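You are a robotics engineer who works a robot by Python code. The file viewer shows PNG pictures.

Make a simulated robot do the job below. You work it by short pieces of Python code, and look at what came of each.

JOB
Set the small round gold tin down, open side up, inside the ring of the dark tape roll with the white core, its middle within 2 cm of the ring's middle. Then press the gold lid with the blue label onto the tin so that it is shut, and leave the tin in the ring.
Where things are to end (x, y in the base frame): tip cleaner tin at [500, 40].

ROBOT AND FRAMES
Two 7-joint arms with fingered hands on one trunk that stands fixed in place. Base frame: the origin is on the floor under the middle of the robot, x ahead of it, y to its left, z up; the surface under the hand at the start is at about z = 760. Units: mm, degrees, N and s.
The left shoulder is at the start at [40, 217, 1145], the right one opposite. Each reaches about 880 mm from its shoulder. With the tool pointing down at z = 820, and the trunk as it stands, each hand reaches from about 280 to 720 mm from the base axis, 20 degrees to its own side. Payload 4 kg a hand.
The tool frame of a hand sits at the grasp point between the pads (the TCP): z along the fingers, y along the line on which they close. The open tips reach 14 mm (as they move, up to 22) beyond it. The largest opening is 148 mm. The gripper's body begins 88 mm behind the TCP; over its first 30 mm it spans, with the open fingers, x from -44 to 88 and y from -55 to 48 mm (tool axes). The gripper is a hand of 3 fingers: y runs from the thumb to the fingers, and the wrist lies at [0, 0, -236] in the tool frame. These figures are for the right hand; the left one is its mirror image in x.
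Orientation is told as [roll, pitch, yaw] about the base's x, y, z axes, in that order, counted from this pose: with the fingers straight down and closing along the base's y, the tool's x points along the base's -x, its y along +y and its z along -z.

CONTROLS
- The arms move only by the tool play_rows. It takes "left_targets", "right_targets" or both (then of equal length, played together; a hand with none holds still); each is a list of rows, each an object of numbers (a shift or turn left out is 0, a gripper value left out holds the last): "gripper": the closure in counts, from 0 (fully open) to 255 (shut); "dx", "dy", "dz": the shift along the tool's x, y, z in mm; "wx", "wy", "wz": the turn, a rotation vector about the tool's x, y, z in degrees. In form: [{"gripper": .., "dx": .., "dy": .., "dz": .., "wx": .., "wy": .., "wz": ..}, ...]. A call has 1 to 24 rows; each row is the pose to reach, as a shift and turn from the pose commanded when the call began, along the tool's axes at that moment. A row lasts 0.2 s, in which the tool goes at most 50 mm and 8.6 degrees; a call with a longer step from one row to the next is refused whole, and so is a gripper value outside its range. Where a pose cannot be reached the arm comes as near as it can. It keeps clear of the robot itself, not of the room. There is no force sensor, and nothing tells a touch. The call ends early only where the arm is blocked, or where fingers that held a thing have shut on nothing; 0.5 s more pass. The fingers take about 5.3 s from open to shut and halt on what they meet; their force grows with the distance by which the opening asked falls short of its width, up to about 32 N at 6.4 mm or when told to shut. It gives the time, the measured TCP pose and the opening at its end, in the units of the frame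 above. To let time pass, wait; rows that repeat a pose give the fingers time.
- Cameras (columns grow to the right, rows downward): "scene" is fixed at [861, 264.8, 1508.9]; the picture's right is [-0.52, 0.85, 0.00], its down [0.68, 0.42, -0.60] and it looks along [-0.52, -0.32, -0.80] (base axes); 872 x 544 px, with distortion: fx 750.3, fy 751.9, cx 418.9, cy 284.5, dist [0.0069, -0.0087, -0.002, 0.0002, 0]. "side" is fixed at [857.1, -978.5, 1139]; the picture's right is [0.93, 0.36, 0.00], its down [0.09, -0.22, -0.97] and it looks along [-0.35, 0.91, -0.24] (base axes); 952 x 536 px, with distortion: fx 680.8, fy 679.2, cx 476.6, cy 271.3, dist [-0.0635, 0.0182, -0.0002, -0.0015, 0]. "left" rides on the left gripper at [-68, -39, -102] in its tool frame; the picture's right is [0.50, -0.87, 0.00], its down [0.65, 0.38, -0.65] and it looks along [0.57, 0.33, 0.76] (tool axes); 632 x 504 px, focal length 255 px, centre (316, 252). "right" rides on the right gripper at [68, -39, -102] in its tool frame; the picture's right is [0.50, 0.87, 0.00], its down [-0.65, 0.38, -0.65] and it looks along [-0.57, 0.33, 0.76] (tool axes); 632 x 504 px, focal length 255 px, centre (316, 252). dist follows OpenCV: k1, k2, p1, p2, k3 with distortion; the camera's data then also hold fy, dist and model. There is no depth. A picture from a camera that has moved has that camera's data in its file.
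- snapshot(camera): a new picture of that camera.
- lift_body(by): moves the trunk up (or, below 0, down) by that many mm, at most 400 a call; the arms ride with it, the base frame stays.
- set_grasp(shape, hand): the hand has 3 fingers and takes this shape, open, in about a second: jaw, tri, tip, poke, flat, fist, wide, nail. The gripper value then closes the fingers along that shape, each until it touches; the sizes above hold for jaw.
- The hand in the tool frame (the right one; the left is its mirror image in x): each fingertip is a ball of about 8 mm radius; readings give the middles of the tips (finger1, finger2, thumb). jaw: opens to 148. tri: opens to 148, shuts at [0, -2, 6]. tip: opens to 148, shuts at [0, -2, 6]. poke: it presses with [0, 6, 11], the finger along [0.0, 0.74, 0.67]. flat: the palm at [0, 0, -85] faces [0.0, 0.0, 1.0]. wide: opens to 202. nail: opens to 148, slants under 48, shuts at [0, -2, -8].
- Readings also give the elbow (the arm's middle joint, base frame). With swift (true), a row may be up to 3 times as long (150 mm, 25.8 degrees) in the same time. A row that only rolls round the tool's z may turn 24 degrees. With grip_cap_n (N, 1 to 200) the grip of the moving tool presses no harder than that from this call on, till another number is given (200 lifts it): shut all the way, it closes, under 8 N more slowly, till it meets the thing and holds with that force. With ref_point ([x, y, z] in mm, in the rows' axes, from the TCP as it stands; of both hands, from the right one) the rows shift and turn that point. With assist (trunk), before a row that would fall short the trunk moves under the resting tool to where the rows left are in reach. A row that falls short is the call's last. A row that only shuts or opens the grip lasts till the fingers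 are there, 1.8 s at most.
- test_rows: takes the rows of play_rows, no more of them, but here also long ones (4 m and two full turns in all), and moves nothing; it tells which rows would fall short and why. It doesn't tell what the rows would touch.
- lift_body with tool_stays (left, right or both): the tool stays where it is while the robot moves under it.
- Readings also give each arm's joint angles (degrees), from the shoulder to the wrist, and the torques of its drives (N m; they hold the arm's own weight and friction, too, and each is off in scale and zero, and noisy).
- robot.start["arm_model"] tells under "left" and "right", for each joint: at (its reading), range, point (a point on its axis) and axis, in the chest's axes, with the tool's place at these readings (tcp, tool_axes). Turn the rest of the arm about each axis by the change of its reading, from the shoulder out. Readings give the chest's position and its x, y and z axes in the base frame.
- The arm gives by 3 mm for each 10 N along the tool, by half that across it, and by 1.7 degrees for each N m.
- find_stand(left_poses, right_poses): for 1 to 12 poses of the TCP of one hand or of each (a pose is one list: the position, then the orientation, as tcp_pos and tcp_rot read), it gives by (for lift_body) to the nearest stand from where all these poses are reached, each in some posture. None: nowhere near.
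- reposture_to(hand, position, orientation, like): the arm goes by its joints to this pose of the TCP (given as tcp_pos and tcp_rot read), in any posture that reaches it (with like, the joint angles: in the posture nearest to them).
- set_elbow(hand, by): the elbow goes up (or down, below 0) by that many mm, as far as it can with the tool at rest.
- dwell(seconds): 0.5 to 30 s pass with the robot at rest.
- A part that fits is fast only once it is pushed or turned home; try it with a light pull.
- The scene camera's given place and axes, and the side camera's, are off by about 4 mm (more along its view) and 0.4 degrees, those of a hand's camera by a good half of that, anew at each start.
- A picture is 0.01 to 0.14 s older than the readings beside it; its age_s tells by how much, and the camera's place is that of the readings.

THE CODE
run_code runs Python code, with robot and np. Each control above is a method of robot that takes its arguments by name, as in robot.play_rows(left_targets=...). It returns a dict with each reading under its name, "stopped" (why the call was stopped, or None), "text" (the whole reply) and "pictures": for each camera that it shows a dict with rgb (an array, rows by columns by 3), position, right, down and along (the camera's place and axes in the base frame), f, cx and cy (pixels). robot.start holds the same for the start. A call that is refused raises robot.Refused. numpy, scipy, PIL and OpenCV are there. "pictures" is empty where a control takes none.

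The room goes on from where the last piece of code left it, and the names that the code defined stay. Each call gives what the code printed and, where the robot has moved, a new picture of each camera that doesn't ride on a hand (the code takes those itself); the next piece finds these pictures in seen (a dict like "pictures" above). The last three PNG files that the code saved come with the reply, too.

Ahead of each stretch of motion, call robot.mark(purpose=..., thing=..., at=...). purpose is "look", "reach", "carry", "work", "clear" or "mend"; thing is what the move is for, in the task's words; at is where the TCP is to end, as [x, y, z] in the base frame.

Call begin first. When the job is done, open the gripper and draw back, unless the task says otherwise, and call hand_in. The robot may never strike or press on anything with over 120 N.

Request:
begin()

```text
The code runs in /workdir/runs/start0.
time: 0.0
left_tcp_pos: [486.9, 229.4, 1049.7]
left_tcp_rot: [0.1, 0.0, 0.0]
left_finger_gap: 147.9
left_shape: jaw
left_fingertips: [[-71.0, 40.8, 6.3], [70.7, 40.9, 6.5], [0.1, -82.4, 5.9]]
left_joint angles: [112.1, 42.9, -95.8, 99.8, -112.9, 118.6, -73.1]
left_joint torques: [16.43, -2.13, 7.52, -1.76, 0.26, -0.17, -0.04]
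left_elbow: [308.6, 444.4, 1250.1]
right_tcp_pos: [532.7, -177.0, 950.4]
right_tcp_rot: [0.1, 0.1, 0.1]
right_finger_gap: 148.0
right_shape: jaw
right_fingertips: [[70.8, 40.4, 6.2], [-71.2, 40.7, 6.2], [0.4, -81.9, 6.2]]
right_joint angles: [95.3, 34.4, -90.0, 92.7, -122.9, 113.2, 111.2]
right_joint torques: [21.32, -0.47, 9.79, -0.91, -0.08, 0.07, 0.03]
right_elbow: [356.0, -395.9, 1171.1]
trunk travel left (down, up): [-315.0, 191.0]
chest position: [5.3, -0.2, 1143.8]
chest axes: [[1.0, 0.0, -0.0048], [0.0, 1.0, -0.0002], [0.0048, 0.0002, 1.0]]
at 0 s; pictures: scene, side
```

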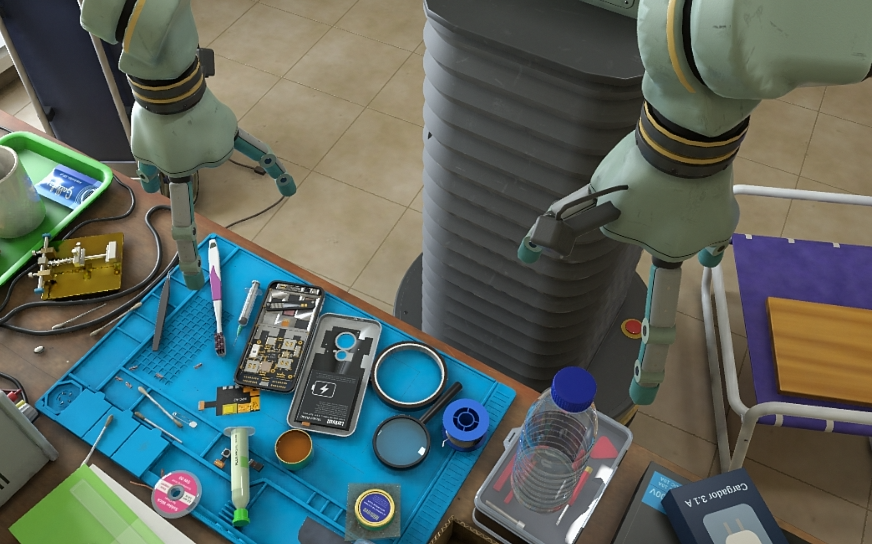

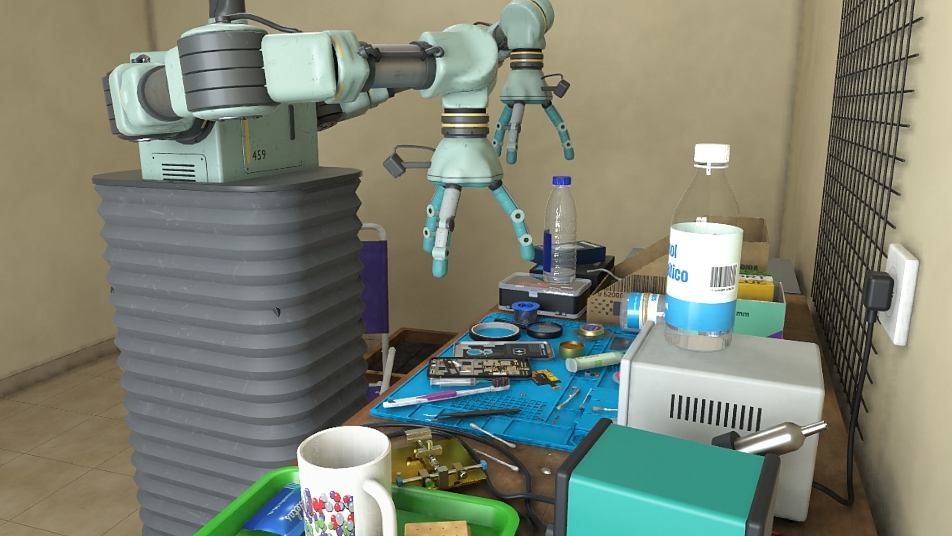

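```python
import cv2, json
from PIL import Image
print(robot.start.keys())
P=robot.start['pictures']
for k,v in P.items(): print(k,{a:b for a,b in v.items() if a!='rgb'})
def crop(pic,box,s,name):
    x0,y0,x1,y1=box
    im=Image.fromarray(np.asarray(pic['rgb'],dtype=np.uint8)).crop(box).resize(((x1-x0)*s,(y1-y0)*s),Image.BICUBIC)
    im.save(name)
crop(P['scene'],(250,320,510,544),4,'a.png')
crop(P['side'],(440,270,660,390),5,'b.png')
l=robot.snapshot(camera='left'); r=robot.snapshot(camera='right')
print(l.keys())
L=l['pictures']['left'];R=r['pictures']['right']
Image.fromarray(np.hstack([L['rgb'],R['rgb']]).astype(np.uint8)).save('c.png')
print(robot.start['arm_model'])
```

```text
dict_keys(['stopped', 'text', 'time', 'left_tcp_pos', 'left_tcp_rot', 'left_finger_gap', 'left_shape', 'left_fingertips', 'left_joint angles', 'left_joint torques', 'left_elbow', 'right_tcp_pos', 'right_tcp_rot', 'right_finger_gap', 'right_shape', 'right_fingertips', 'right_joint angles', 'right_joint torques', 'right_elbow', 'trunk travel left (down, up)', 'chest position', 'chest axes', 'pictures', 'arm_model'])
scene {'position': array([ 861. ,  264.8, 1508.9]), 'right': array([-0.5226,  0.8525,  0.    ]), 'down': array([ 0.6789,  0.4162, -0.6048]), 'along': array([-0.5156, -0.3161, -0.7964]), 'f': 750.3, 'cx': 418.9, 'cy': 284.5, 'fy': 751.9, 'dist': array([ 0.0069, -0.0087, -0.002 ,  0.0002,  0.    ]), 'model': 'radial', 'age_s': 0.105}
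right {'position': array([ 465.3, -214.9, 1053.5]), 'right': array([-0.5009,  0.8655,  0.0018]), 'down': array([0.6556, 0.378 , 0.6537]), 'along': array([ 0.5651,  0.3286, -0.7568]), 'f': 254.7, 'cx': 316.0, 'cy': 252.0, 'age_s': 0.1}
left {'position': array([ 557.3,  189.3, 1153. ]), 'right': array([-5.005e-01, -8.658e-01,  3.000e-04]), 'down': array([-0.6546,  0.3787,  0.6543]), 'along': array([-0.5666,  0.3273, -0.7562]), 'f': 254.7, 'cx': 316.0, 'cy': 252.0, 'age_s': 0.123}
side {'position': array([ 857.1, -978.5, 1139. ]), 'right': array([0.9344, 0.3562, 0.    ]), 'down': array([ 0.085 , -0.2229, -0.9711]), 'along': array([-0.3459,  0.9074, -0.2385]), 'f': 680.8, 'cx': 476.6, 'cy': 271.3, 'fy': 679.2, 'dist': array([-0.0635,  0.0182, -0.0002, -0.0015,  0.    ]), 'model': 'radial', 'age_s': 0.115}
dict_keys(['stopped', 'text', 'taken', 'pictures'])
{'left': {'at': [112.06, 42.91, -95.83, 99.78, -112.86, 118.63, -73.12], 'range': [[-66.0, 170.0], [-23.0, 147.0], [-147.0, 147.0], [2.0, 144.0], [-164.0, 164.0], [-164.0, 164.0], [-172.0, 172.0]], 'point': [[34.5, 146.1, 1.0], [34.5, 216.3, 1.0], [108.7, 290.9, 31.6], [301.9, 443.0, 107.7], [373.4, 385.4, 126.9], [475.5, 227.9, 148.3], [476.0, 227.9, 93.3]], 'axis': [[0.0, -1.0, -0.0002], [-0.3801, -0.0002, 0.925], [-0.6775, -0.6808, -0.2785], [0.3141, 0.0746, -0.9465], [-0.5404, 0.8337, -0.1136], [0.2469, 0.8285, 0.5027], [-0.0088, -0.0004, 1.0]], 'slides': [False, False, False, False, False, False, False], 'tcp': [477.6, 228.0, -87.4], 'tool_axes': [[-1.0, -0.0001, -0.0088], [-0.0001, 1.0, 0.0004], [0.0088, 0.0004, -1.0]]}, 'right': {'at': [95.28, 34.38, -90.03, 92.67, -122.87, 113.22, 111.19], 'range': [[-66.0, 170.0], [-23.0, 147.0], [-147.0, 147.0], [2.0, 144.0], [-164.0, 164.0], [-164.0, 164.0], [-172.0, 172.0]], 'point':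 [[34.5, -146.7, 1.0], [34.5, -216.8, 0.9], [124.5, -278.7, 9.7], [351.4, -398.3, 31.7], [423.3, -338.4, 38.7], [522.2, -177.8, 48.3], [522.6, -177.7, -6.7]], 'axis': [[0.0, -1.0, -0.0002], [0.0969, 0.0002, -0.9953], [0.8214, -0.5647, 0.0798], [-0.0966, 0.0002, 0.9953], [0.5232, 0.8507, 0.0506], [-0.3087, 0.8077, -0.5022], [0.0086, 0.0007, -1.0]], 'slides': [False, False, False, False, False, False, False], 'tcp': [524.2, -177.6, -187.4], 'tool_axes': [[-1.0, -0.0001, -0.0086], [-0.0001, 1.0, 0.0007], [0.0086, 0.0007, -1.0]]}}
at 0 s; pictures: a.png, b.png, c.png
```

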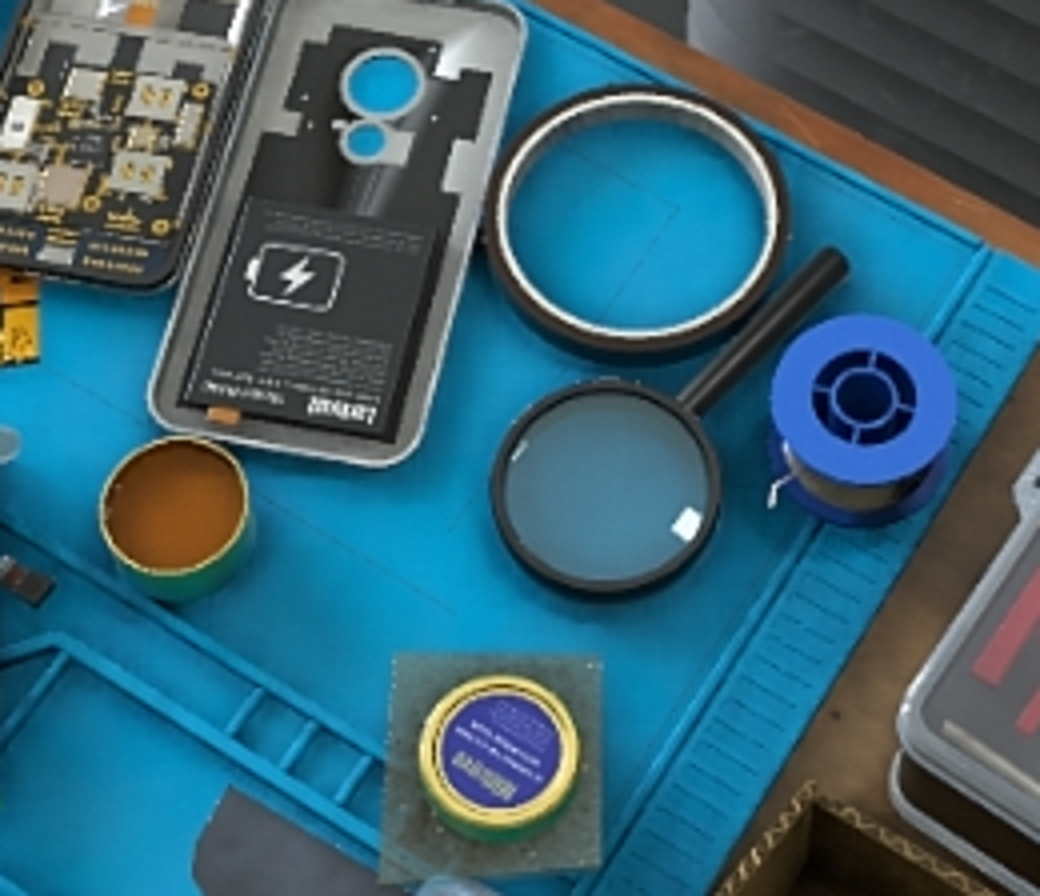

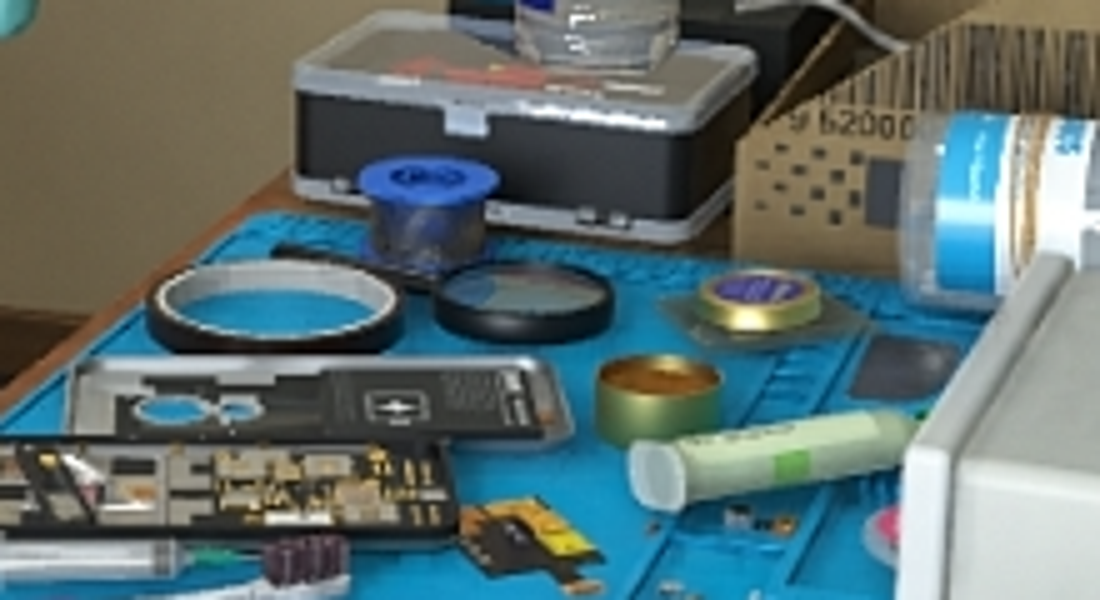

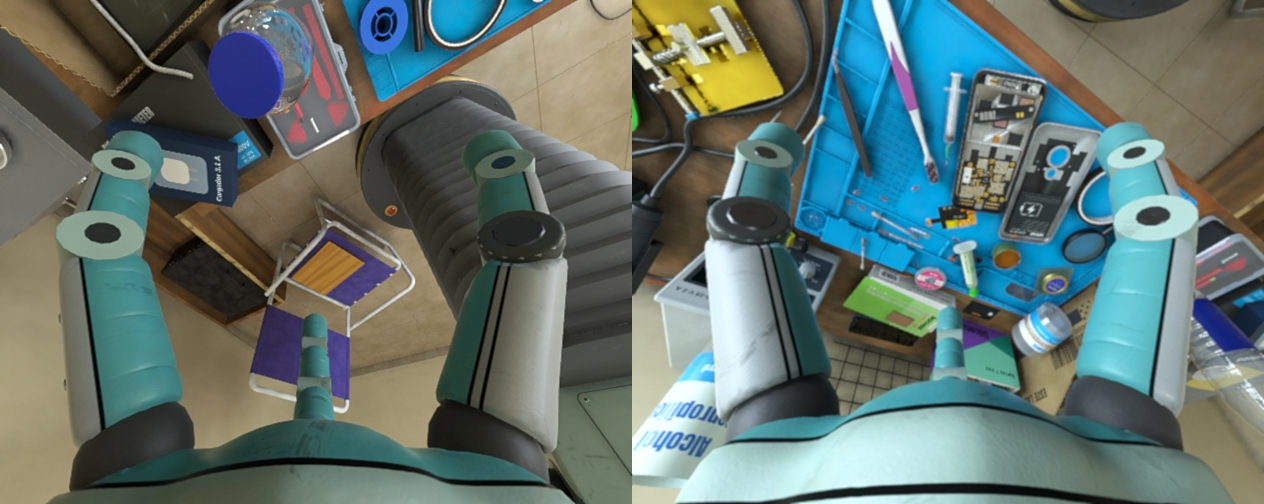

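```python
from scipy.spatial.transform import Rotation as Rot
from scipy.optimize import least_squares
from scipy.ndimage import map_coordinates
def Kd(c):
    K=np.array([[c['f'],0,c['cx']],[0,c.get('fy',c['f']),c['cy']],[0,0,1.]])
    return K,np.array(c.get('dist',np.zeros(5)),float)
def Rc(c): return np.array([c['right'],c['down'],c['along']],float)
def proj(c,X):
    X=np.atleast_2d(np.array(X,float)); Y=(X-c['position'])@Rc(c).T
    K,d=Kd(c)
    return cv2.projectPoints(Y,np.zeros(3),np.zeros(3),K,d)[0].reshape(-1,2)
def ray(c,uv):
    K,d=Kd(c)
    n=cv2.undistortPoints(np.array(uv,float).reshape(-1,1,2),K,d).reshape(-1,2)
    v=np.c_[n,np.ones(len(n))]@Rc(c)
    return v/np.linalg.norm(v,axis=1)[:,None]
def onz(c,uv,z):
    v=ray(c,uv); t=(z-c['position'][2])/v[:,2]
    return c['position']+v*t[:,None]
def tri(obs):
    A=np.zeros((3,3));b=np.zeros(3)
    for c,uv in obs:
        v=ray(c,uv)[0];M=np.eye(3)-np.outer(v,v);A+=M;b+=M@c['position']
    X=np.linalg.solve(A,b)
    return X,[np.round(proj(c,X)[0]-uv,1) for c,uv in obs]
np.set_printoptions(precision=2,suppress=True)
S=P['scene'];D=P['side']
def sa(x,y): return (250+(x+.5)/4-.5,320+(y+.5)/4-.5)
def sb(x,y): return (440+(x+.5)/5-.5,270+(y+.5)/5-.5)
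print('tin',tri([(S,sa(174,505)),(D,sb(659,375))]))
print('lid',tri([(S,sa(500,749)),(D,sb(759,288))]))
print('ring',tri([(S,sa(638,216)),(D,sb(275,298))]))
print('spool',tri([(S,sa(864,398)),(D,sb(429,178))]))
print('magn',tri([(S,sa(606,485)),(D,sb(524,288))]))
print('bottle cap',tri([(S,(575,385)),(D,(561.5,178))]))
print('syringe top',tri([(S,(239,430)),(D,sb(655,475))]))
crop(S,(265,415,325,480),14,'a.png');crop(S,(340,475,410,544),14,'b.png');crop(D,(550,315,620,365),16,'c.png')
```

```text
tin (array([643.67, -22.54, 787.63]), [array([-1.,  2.]), array([-1.3, -0.6])])
lid (array([652.35,  84.17, 782.92]), [array([-1.1,  2.3]), array([-1.4, -0.6])])
ring (array([502.43,  31.44, 778.25]), [array([-0.5,  1.5]), array([-0.9, -0.6])])
spool (array([528.61, 117.38, 798.69]), [array([-0.7,  2. ]), array([-1.1, -0.6])])
magn (array([577.04,  67.76, 779.29]), [array([-0.8,  2. ]), array([-1.2, -0.6])])
bottle cap (array([ 561.87,  218.28, 1012.57]), [array([-1.,  3.]), array([-1.1, -0.7])])
syringe top (array([657.27, -85.35, 780.6 ]), [array([-1.1,  2.1]), array([-1.6, -0.7])])
at 0 s; pictures: a.png, b.png, c.png
```

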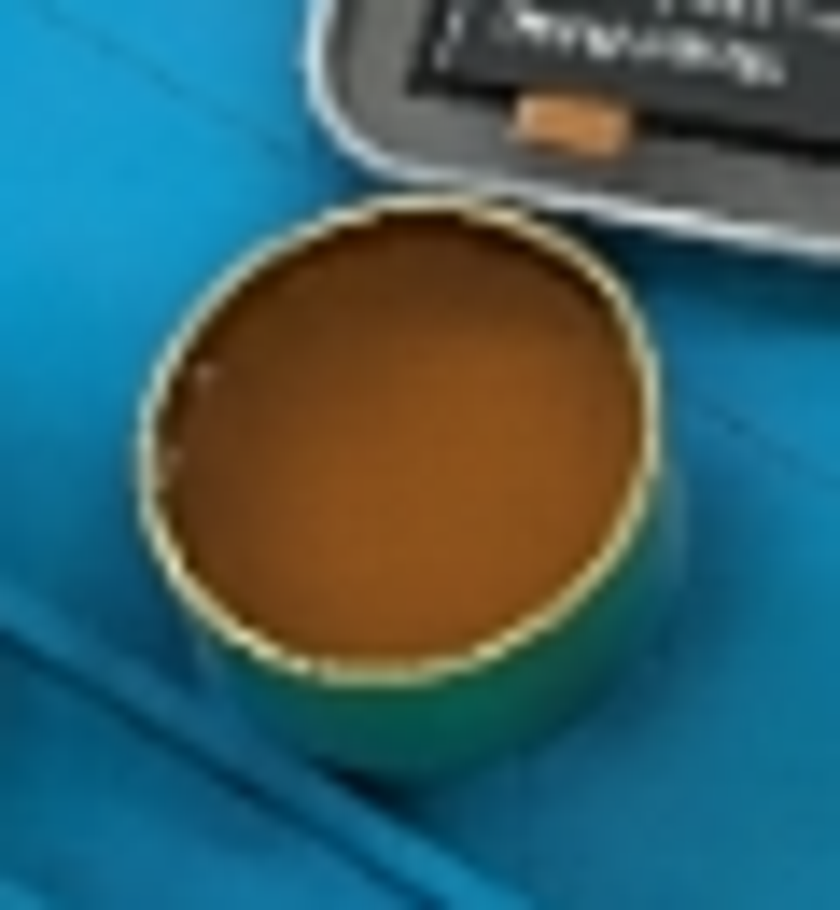

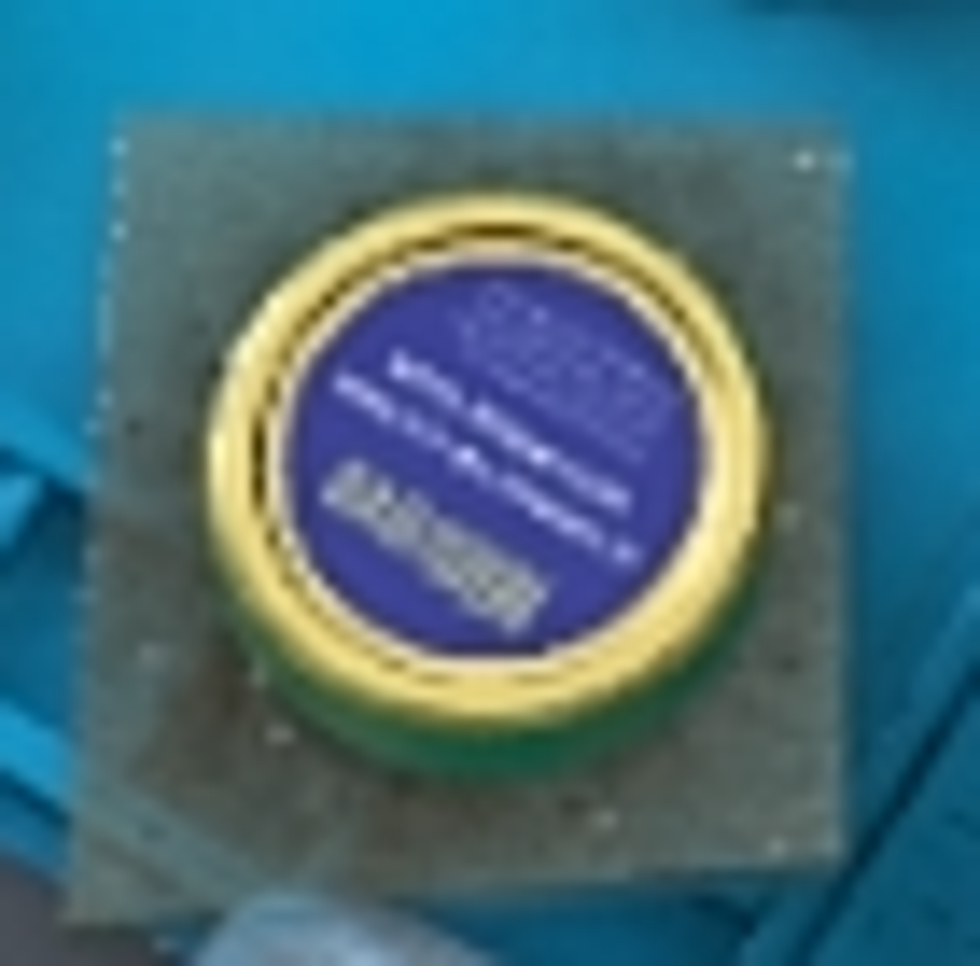

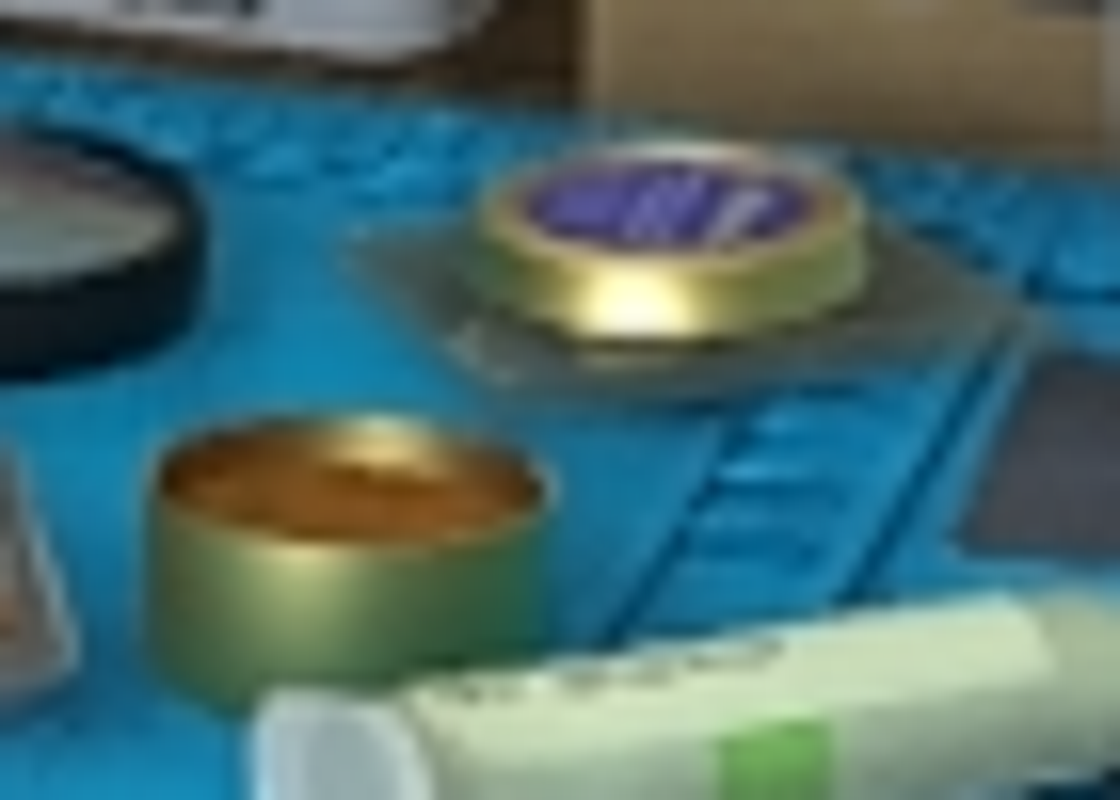

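```python
def ortho(c,z,xr,yr,s,name=None,grid=20):
    xs=np.arange(xr[1],xr[0],-1/s);ys=np.arange(yr[1],yr[0],-1/s)
    X,Y=np.meshgrid(xs,ys,indexing='ij')
    uv=proj(c,np.c_[X.ravel(),Y.ravel(),np.full(X.size,z)]).reshape(X.shape+(2,)).astype(np.float32)
    im=cv2.remap(np.ascontiguousarray(c['rgb']).astype(np.uint8),uv[...,0],uv[...,1],cv2.INTER_CUBIC)
    if grid:
        for x in range(int(np.ceil(xr[0]/grid)*grid),int(xr[1]),grid):
            r_=int((xr[1]-x)*s); cv2.line(im,(0,r_),(12,r_),(255,255,255),1);cv2.putText(im,str(x),(14,r_+4),0,0.4,(255,255,0),1)
            for y in range(int(np.ceil(yr[0]/grid)*grid),int(yr[1]),grid):
                cv2.circle(im,(int((yr[1]-y)*s),r_),1,(255,0,0),-1)
        for y in range(int(np.ceil(yr[0]/grid)*grid),int(yr[1]),grid):
            c_=int((yr[1]-y)*s); cv2.line(im,(c_,0),(c_,12),(255,255,255),1);cv2.putText(im,str(y),(c_-10,24),0,0.4,(255,255,0),1)
    if name: Image.fromarray(im).save(name)
    return im
ortho(S,778,(420,760),(-160,220),3,'a.png')
crop(R,(290,150,520,380),5,'b.png')
crop(D,(500,130,800,440),3,'c.png')
```

```text
at 0 s; pictures: a.png, b.png, c.png
```

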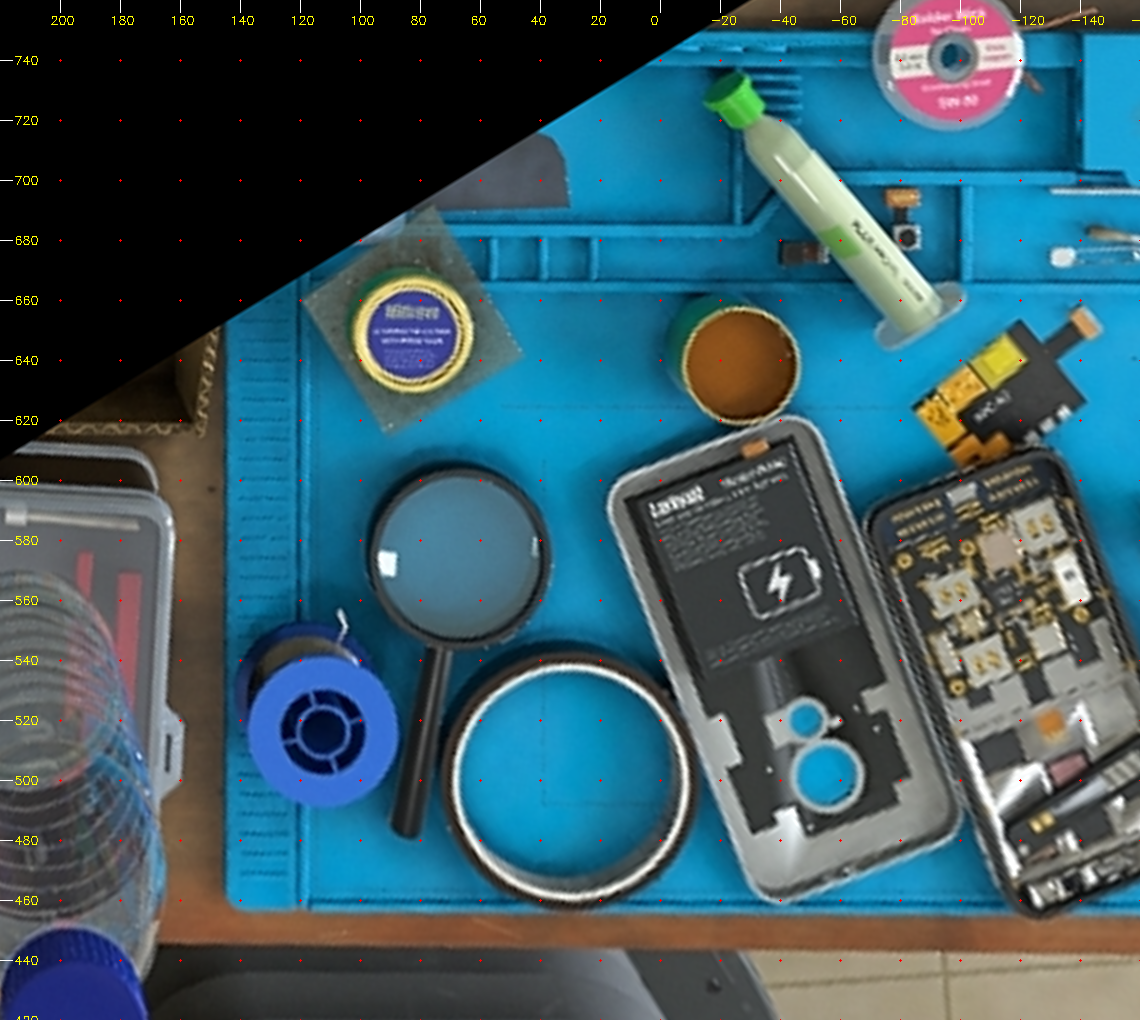

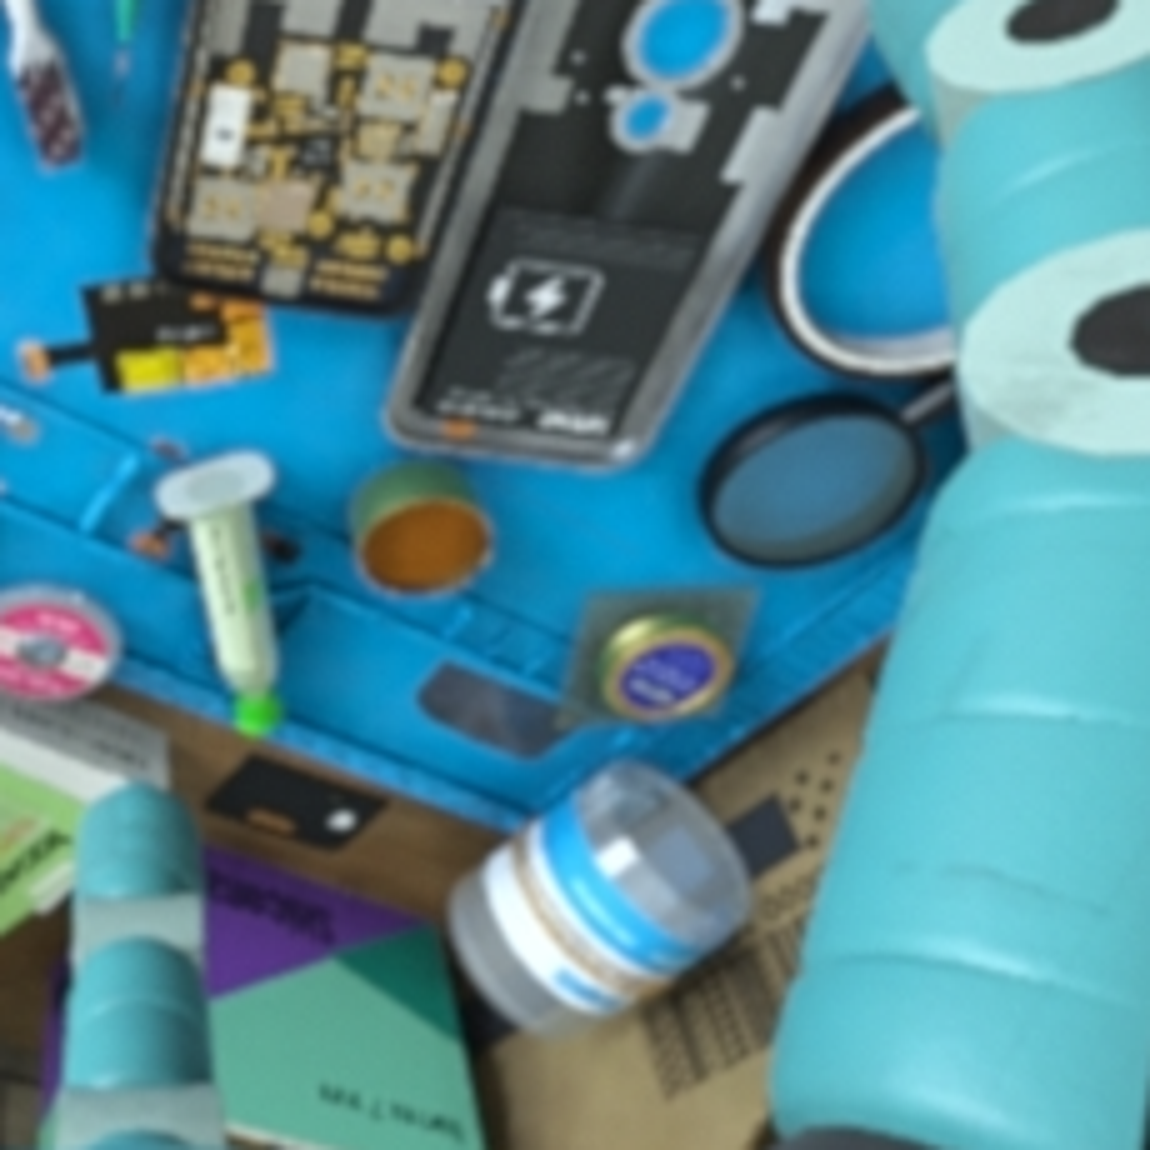

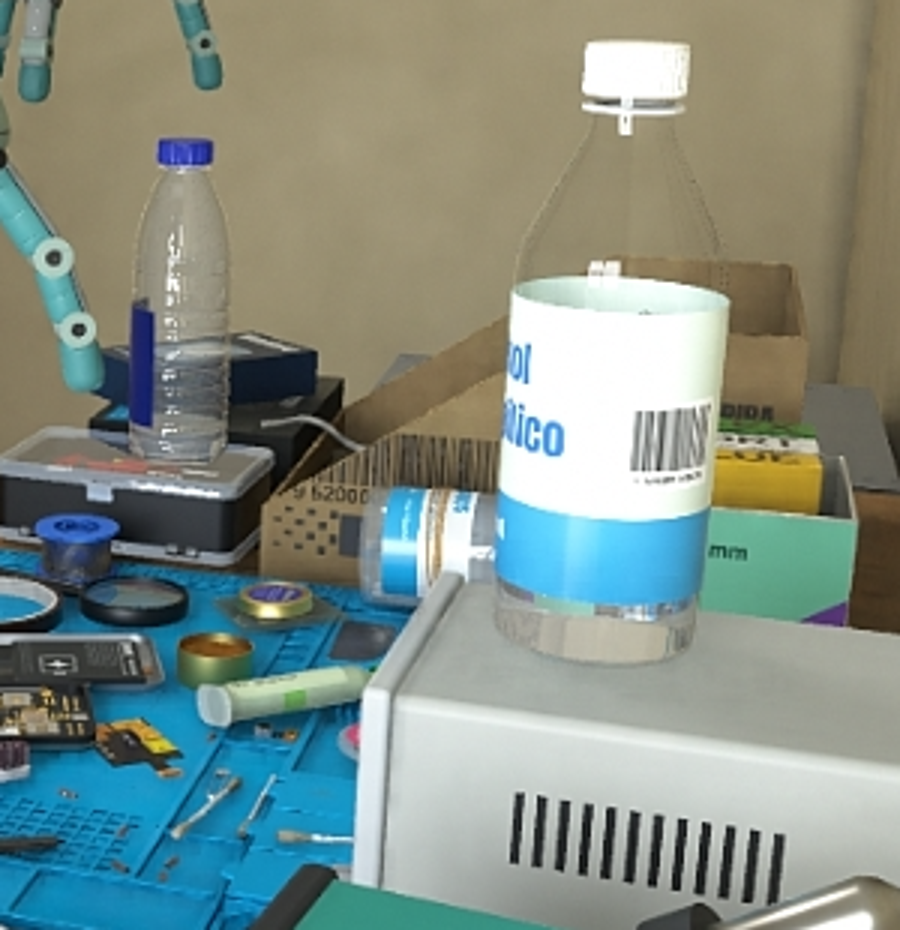

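```python
R0=np.diag([-1.,1,-1])
def rotm(rpy): return Rot.from_euler('xyz',rpy,degrees=True).as_matrix()@R0
def row_to(p0,Rm0,p,Rm,g=None):
    d=Rm0.T@(np.array(p,float)-p0); w=Rot.from_matrix(Rm0.T@Rm).as_rotvec(degrees=True)
    r=dict(dx=float(d[0]),dy=float(d[1]),dz=float(d[2]),wx=float(w[0]),wy=float(w[1]),wz=float(w[2]))
    if g is not None: r['gripper']=float(g)
    return r
st=robot.start
def tst(hand,p,rpy,st=st):
    r=row_to(np.array(st[hand+'_tcp_pos']),rotm(st[hand+'_tcp_rot']),p,rotm(rpy))
    o=robot.test_rows(**{hand+'_targets':[r]}); print(hand,p,rpy,o['text'])
tst('right',[644,-20,787],[0,0,0])
tst('right',[644,-20,787],[0,0,30])
tst('right',[644,-20,787],[0,-3,0])
tst('right',[652,86,787],[0,0,0])
tst('left',[652,86,787],[0,0,0])
tst('left',[652,86,787],[0,0,-60])
tst('left',[644,-20,787],[0,0,0])
print(robot.find_stand(right_poses=[[644,-20,785,0,0,0],[502,35,785,0,0,0]],left_poses=[[652,86,785,0,0,0],[502,35,785,0,0,0]])['text'])
print(robot.find_stand(right_poses=[[644,-20,785,0,0,0],[652,86,785,0,0,0]])['text'])
print(robot.find_stand(left_poses=[[644,-20,785,0,0,0],[652,86,785,0,0,0]])['text'])
crop(S,(110,30,330,310),4,'a.png');crop(D,(370,0,600,290),4,'b.png');crop(L,(330,0,530,120),5,'c.png')
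```

```text
right [644, -20, 787] [0, 0, 0] every row is in reach
right fingertips at the last pose, as now bent (base frame): [[573.0, 20.0, 782.0], [715.0, 20.0, 782.0], [644.0, -103.0, 782.0]]
right [644, -20, 787] [0, 0, 30] every row is in reach
right fingertips at the last pose, as now bent (base frame): [[562.0, -21.0, 782.0], [685.0, 50.0, 782.0], [685.0, -92.0, 782.0]]
right [644, -20, 787] [0, -3, 0] every row is in reach
right fingertips at the last pose, as now bent (base frame): [[574.0, 20.0, 778.0], [715.0, 20.0, 786.0], [644.0, -103.0, 782.0]]
right [652, 86, 787] [0, 0, 0] right hand would fall short: row 1 (row 1: the arm is stretched; short by 64.0 mm and 0.0 degrees; no clear posture reaches the last pose from here; it does with the tool turned by [21.0, -21.0, 0.0] degrees about the base axes; with assist the robot looks for a place from which the rows are in reach)
right fingertips at the last pose, as now bent (base frame): [[581.0, 126.0, 782.0], [723.0, 126.0, 782.0], [652.0, 3.0, 782.0]]
left [652, 86, 787] [0, 0, 0] every row is in reach
left fingertips at the last pose, as now bent (base frame): [[723.0, 125.0, 784.0], [581.0, 125.0, 784.0], [652.0, 2.0, 784.0]]
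left [652, 86, 787] [0, 0, -60] every row is in reach
left fingertips at the last pose, as now bent (base frame): [[723.0, 43.0, 784.0], [652.0, 166.0, 784.0], [581.0, 43.0, 784.0]]
left [644, -20, 787] [0, 0, 0] left hand would fall short: row 1 (row 1: the arm is stretched; short by 19.0 mm and 0.0 degrees; no clear posture reaches the last pose from here; it does with the tool turned by [0.0, -30.0, 0.0] degrees about the base axes; with assist the robot looks for a place from which the rows are in reach)
left fingertips at the last pose, as now bent (base frame): [[715.0, 19.0, 784.0], [573.0, 19.0, 784.0], [644.0, -104.0, 784.0]]
by: None
by: None
by: None
at 0 s; pictures: scene, side, a.png, b.png, c.png
```

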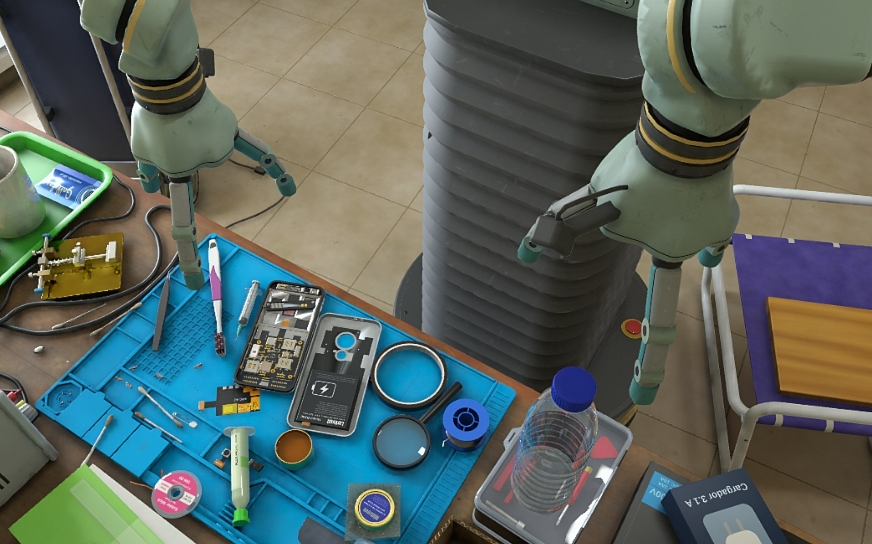

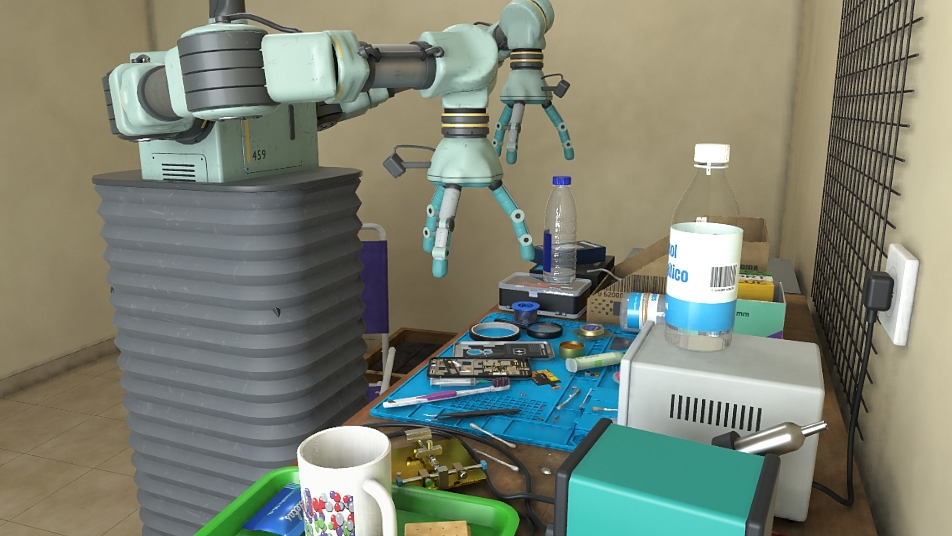

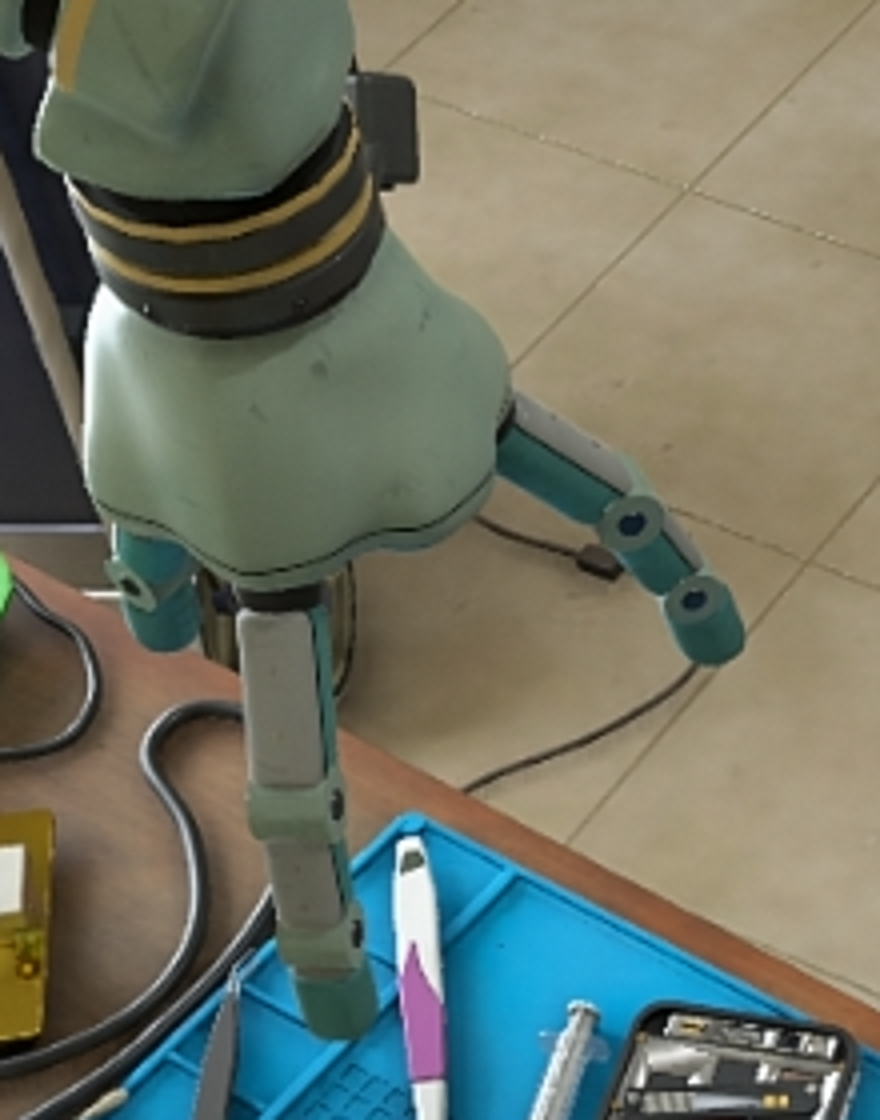

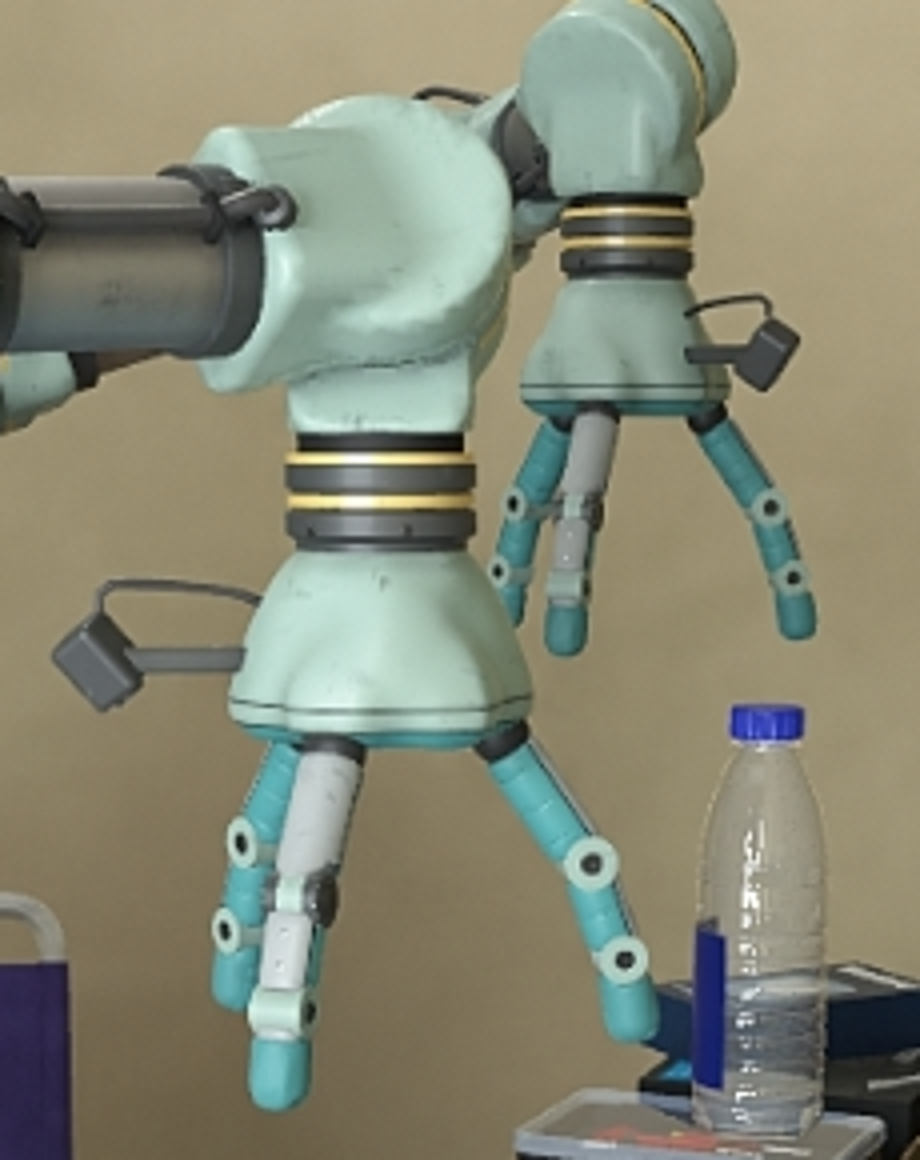

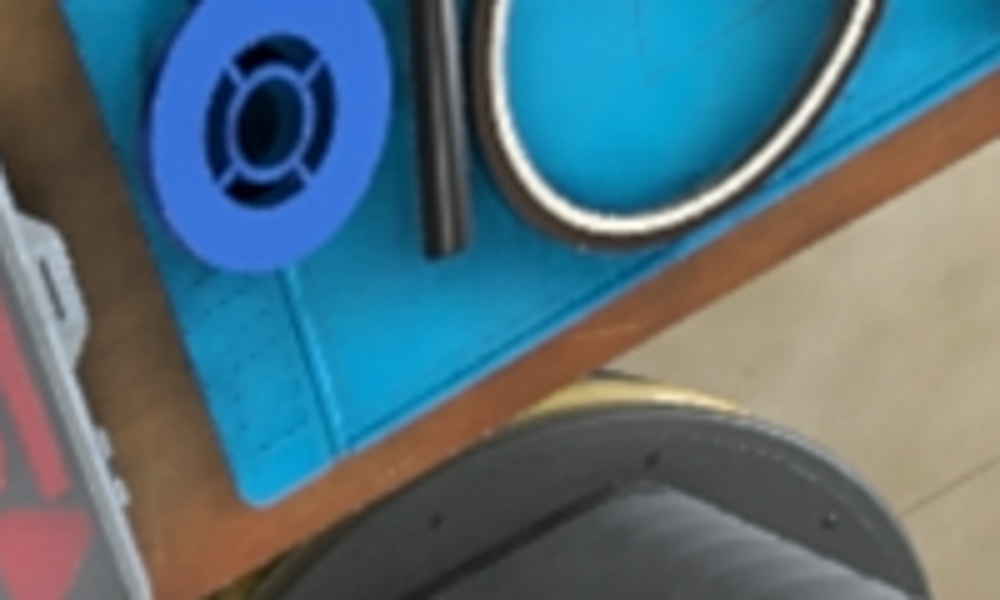

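```python
def cp(o,s): return lambda x,y:(o[0]+(x+.5)/s-.5,o[1]+(y+.5)/s-.5)
s1=cp((110,30),4);d1=cp((370,0),4);r1=cp((290,150),5);l1=cp((330,0),5)
s2=cp((265,415),14);s3=cp((340,475),14);d2=cp((550,315),16)
def tips(st,h): return np.array(st[h+'_tcp_pos'])+np.array(st[h+'_fingertips'])@rotm(st[h+'_tcp_rot']).T
TR=tips(st,'right');TL=tips(st,'left')
views={'S':(S,'scene'),'D':(D,'side'),'R':(R,'right'),'L':(L,'left')}
known=[(TR[0],{'S':s1(714,637),'D':d1(238,987)}),(TR[1],{'S':s1(338,1005),'D':d1(633,1017)}),(TR[2],{'S':s1(165,622),'D':d1(278,1083)}),
       (TL[0],{'D':d1(798,622),'S':(643,392)}),(TL[2],{'D':d1(566,636),'S':(529,252)})]
pts={'tin':{'S':s2(400,440),'D':d2(352,484),'R':r1(424,546)},
     'lid':{'S':s3(490,457),'D':d2(670,205),'R':r1(668,673)},
     'ring':{'S':sa(638,216),'D':sb(275,298)},
     'spool':{'S':sa(864,398),'D':sb(429,178),'L':l1(270,122)},
     'magn':{'S':sa(606,485),'D':sb(524,288),'R':r1(815,486)},
     'hole1':{'S':sa(382,85),'D':sb(172,410),'R':r1(682,35)},
     'hole2':{'S':sa(366,143),'D':sb(238,410),'R':r1(647,118)},
     'tab':{'S':sa(223,415),'R':r1(461,428),'D':sb(546,417)},
     'bolt':{'S':sa(298,275),'R':r1(546,296),'D':sb(397,408)},
     'wick':{'S':(176,492.5),'R':r1(42,648)},
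     'cap':{'S':(575,385),'D':(561.5,177.5),'L':(244.5,75)}}
def adj(c,p):
    c2=dict(c);Rm=Rc(c);
    c2['position']=c['position']+p[:3]@Rm
    Rn=Rot.from_rotvec(p[3:6],degrees=True).as_matrix()@Rm
    c2['right'],c2['down'],c2['along']=Rn
    return c2
names=['scene','side','right','left']
sig={'scene':[3,3,5,.3,.3,.3],'side':[3,3,5,.3,.3,.3],'right':[1.7,1.7,2.5,.17,.17,.17],'left':[1.7,1.7,2.5,.17,.17,.17]}
def BA():
    keys=list(pts)
    x0=np.r_[np.zeros(24),np.concatenate([tri([(views[v][0],np.array(uv)) for v,uv in pts[k].items()])[0] for k in keys])]
    def res(x):
        cal={n:x[6*i:6*i+6] for i,n in enumerate(names)}
        V={k:adj(c,cal[n]) for k,(c,n) in views.items()}
        r=[cal[n]/sig[n] for n in names]
        for X,o in known:
            for v,uv in o.items(): r.append((proj(V[v],X)[0]-uv)/1.5)
        for i,k in enumerate(keys):
            for v,uv in pts[k].items(): r.append((proj(V[v],x[24+3*i:27+3*i])[0]-uv)/0.5)
        return np.concatenate(r)
    o=least_squares(res,x0,loss='soft_l1')
    sd=np.sqrt(np.diag(np.linalg.inv(o.jac.T@o.jac)))
    cal={n:o.x[6*i:6*i+6] for i,n in enumerate(names)}
    for i,n in enumerate(names): print(n,cal[n],sd[6*i:6*i+6])
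    for i,k in enumerate(keys): print(k,o.x[24+3*i:27+3*i],sd[24+3*i:27+3*i])
    print('res',np.round(o.fun[24:],1))
    return cal
cal=BA()
```

```text
scene [ 3.54  2.95 -2.76  0.04 -0.17  0.13] [2.66 2.25 2.31 0.18 0.22 0.17]
side [-0.18  0.51  3.13  0.13  0.22 -0.03] [2.42 2.42 4.28 0.14 0.14 0.18]
right [-1.58  0.57 -1.48  0.06  0.13 -0.13] [1.53 1.29 1.51 0.16 0.19 0.21]
left [ 2.84  0.73  2.86 -0.01 -0.04  0.01] [1.23 1.29 2.12 0.15 0.17 0.16]
tin [640.2  -17.66 781.31] [0.98 1.04 1.29]
lid [648.6   90.02 776.15] [1.06 1.07 1.41]
ring [497.71  36.6  771.85] [1.13 1.11 1.49]
spool [523.5  123.22 792.08] [1.06 1.05 1.51]
magn [572.22  73.17 772.13] [1.09 1.08 1.58]
hole1 [496.18 -53.59 764.18] [1.01 1.09 1.37]
hole2 [514.86 -46.08 764.02] [0.98 1.07 1.35]
tab [607.81 -27.64 767.69] [0.98 1.07 1.31]
bolt [562.61 -35.81 767.75] [0.99 1.09 1.37]
wick [741.04 -90.97 773.57] [1.09 1.25 1.61]
cap [ 557.13  224.29 1008.08] [1.03 0.88 1.44]
res [-1.7 -0.6  0.  -0.1 -0.1 -0.4 -0.3  0.2  0.2  0.   0.4  0.  -0.4  0.3
 -0.1 -0.7  0.   0.5  1.1  1.   0.  -0.  -0.2  0.3  0.   0.3  0.3 -0.2
  0.1  0.3 -0.4  0.4  0.1 -0.3  0.5  0.2  0.1  0.  -0.3 -0.  -0.1 -0.2
  0.3 -0.3 -0.5  0.9 -0.4  1.6 -0.2  0.1  0.6 -0.2  0.2 -0.4 -0.   0.
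  0.2 -0.1  0.  -0.2  0.3  0.  -0.6 -0.1 -0.  -0.2 -0.5  0.7  0.4 -0.4
 -0.3 -0.5 -0.2 -0.   0.3 -0.1 -0.2  0.4  0.  -0.7  0.1  0.1]
at 0 s; pictures: none, as the robot has not moved
```

```python
def circ(C,r,n=72,N=None):
    t=np.linspace(0,2*np.pi,n,endpoint=False)
    if N is None: a,b=np.array([1.,0,0]),np.array([0,1.,0])
    else:
        N=np.array(N,float);N/=np.linalg.norm(N);a=np.cross([0,1.,0],N);a/=np.linalg.norm(a);b=np.cross(N,a)
    return np.array(C,float)+r*(np.cos(t)[:,None]*a+np.sin(t)[:,None]*b)
def over(c,center,half,s,curves,name=None):
    u,v=proj(c,center)[0];x0=int(u-half);y0=int(v-half)
    im=np.array(Image.fromarray(np.asarray(c['rgb'],dtype=np.uint8)).crop((x0,y0,x0+2*half,y0+2*half)).resize((2*half*s,2*half*s),Image.BICUBIC))
    cols=[(255,0,0),(255,255,255),(255,0,255),(0,255,0),(0,0,0),(255,255,0)]
    for i,X in enumerate(curves):
        for q in proj(c,X):
            cv2.circle(im,(int(round((q[0]-x0+.5)*s-.5)),int(round((q[1]-y0+.5)*s-.5))),1,cols[i%6],-1)
    if name: Image.fromarray(im).save(name)
    return im
Sc,Dc,Rcam=adj(S,cal['scene']),adj(D,cal['side']),adj(R,cal['right'])
tin=np.array([640.2,-17.7,781.3]);lid=np.array([648.6,90,776.2]);ring=np.array([497.7,36.6,771.9])
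dz=lambda z:np.array([0,0,z])
Image.fromarray(np.hstack([over(c,tin-dz(8),26,10,[circ(tin,19.5,48),circ(tin-dz(18),19.5,48)]) for c in (Sc,Dc,Rcam)])).save('a.png')
Image.fromarray(np.hstack([over(c,lid-dz(4),26,10,[circ(lid,20.3,48),circ(lid-dz(8),20.3,48)]) for c in (Sc,Dc,Rcam)])).save('b.png')
Image.fromarray(np.hstack([over(c,ring-dz(4),44,6,[circ(ring,38),circ(ring,43),circ(ring-dz(10),43),circ(ring-dz(10),38)]) for c in (Sc,Dc,Rcam)])).save('c.png')
```

```text
at 0 s; pictures: a.png, b.png, c.png
```

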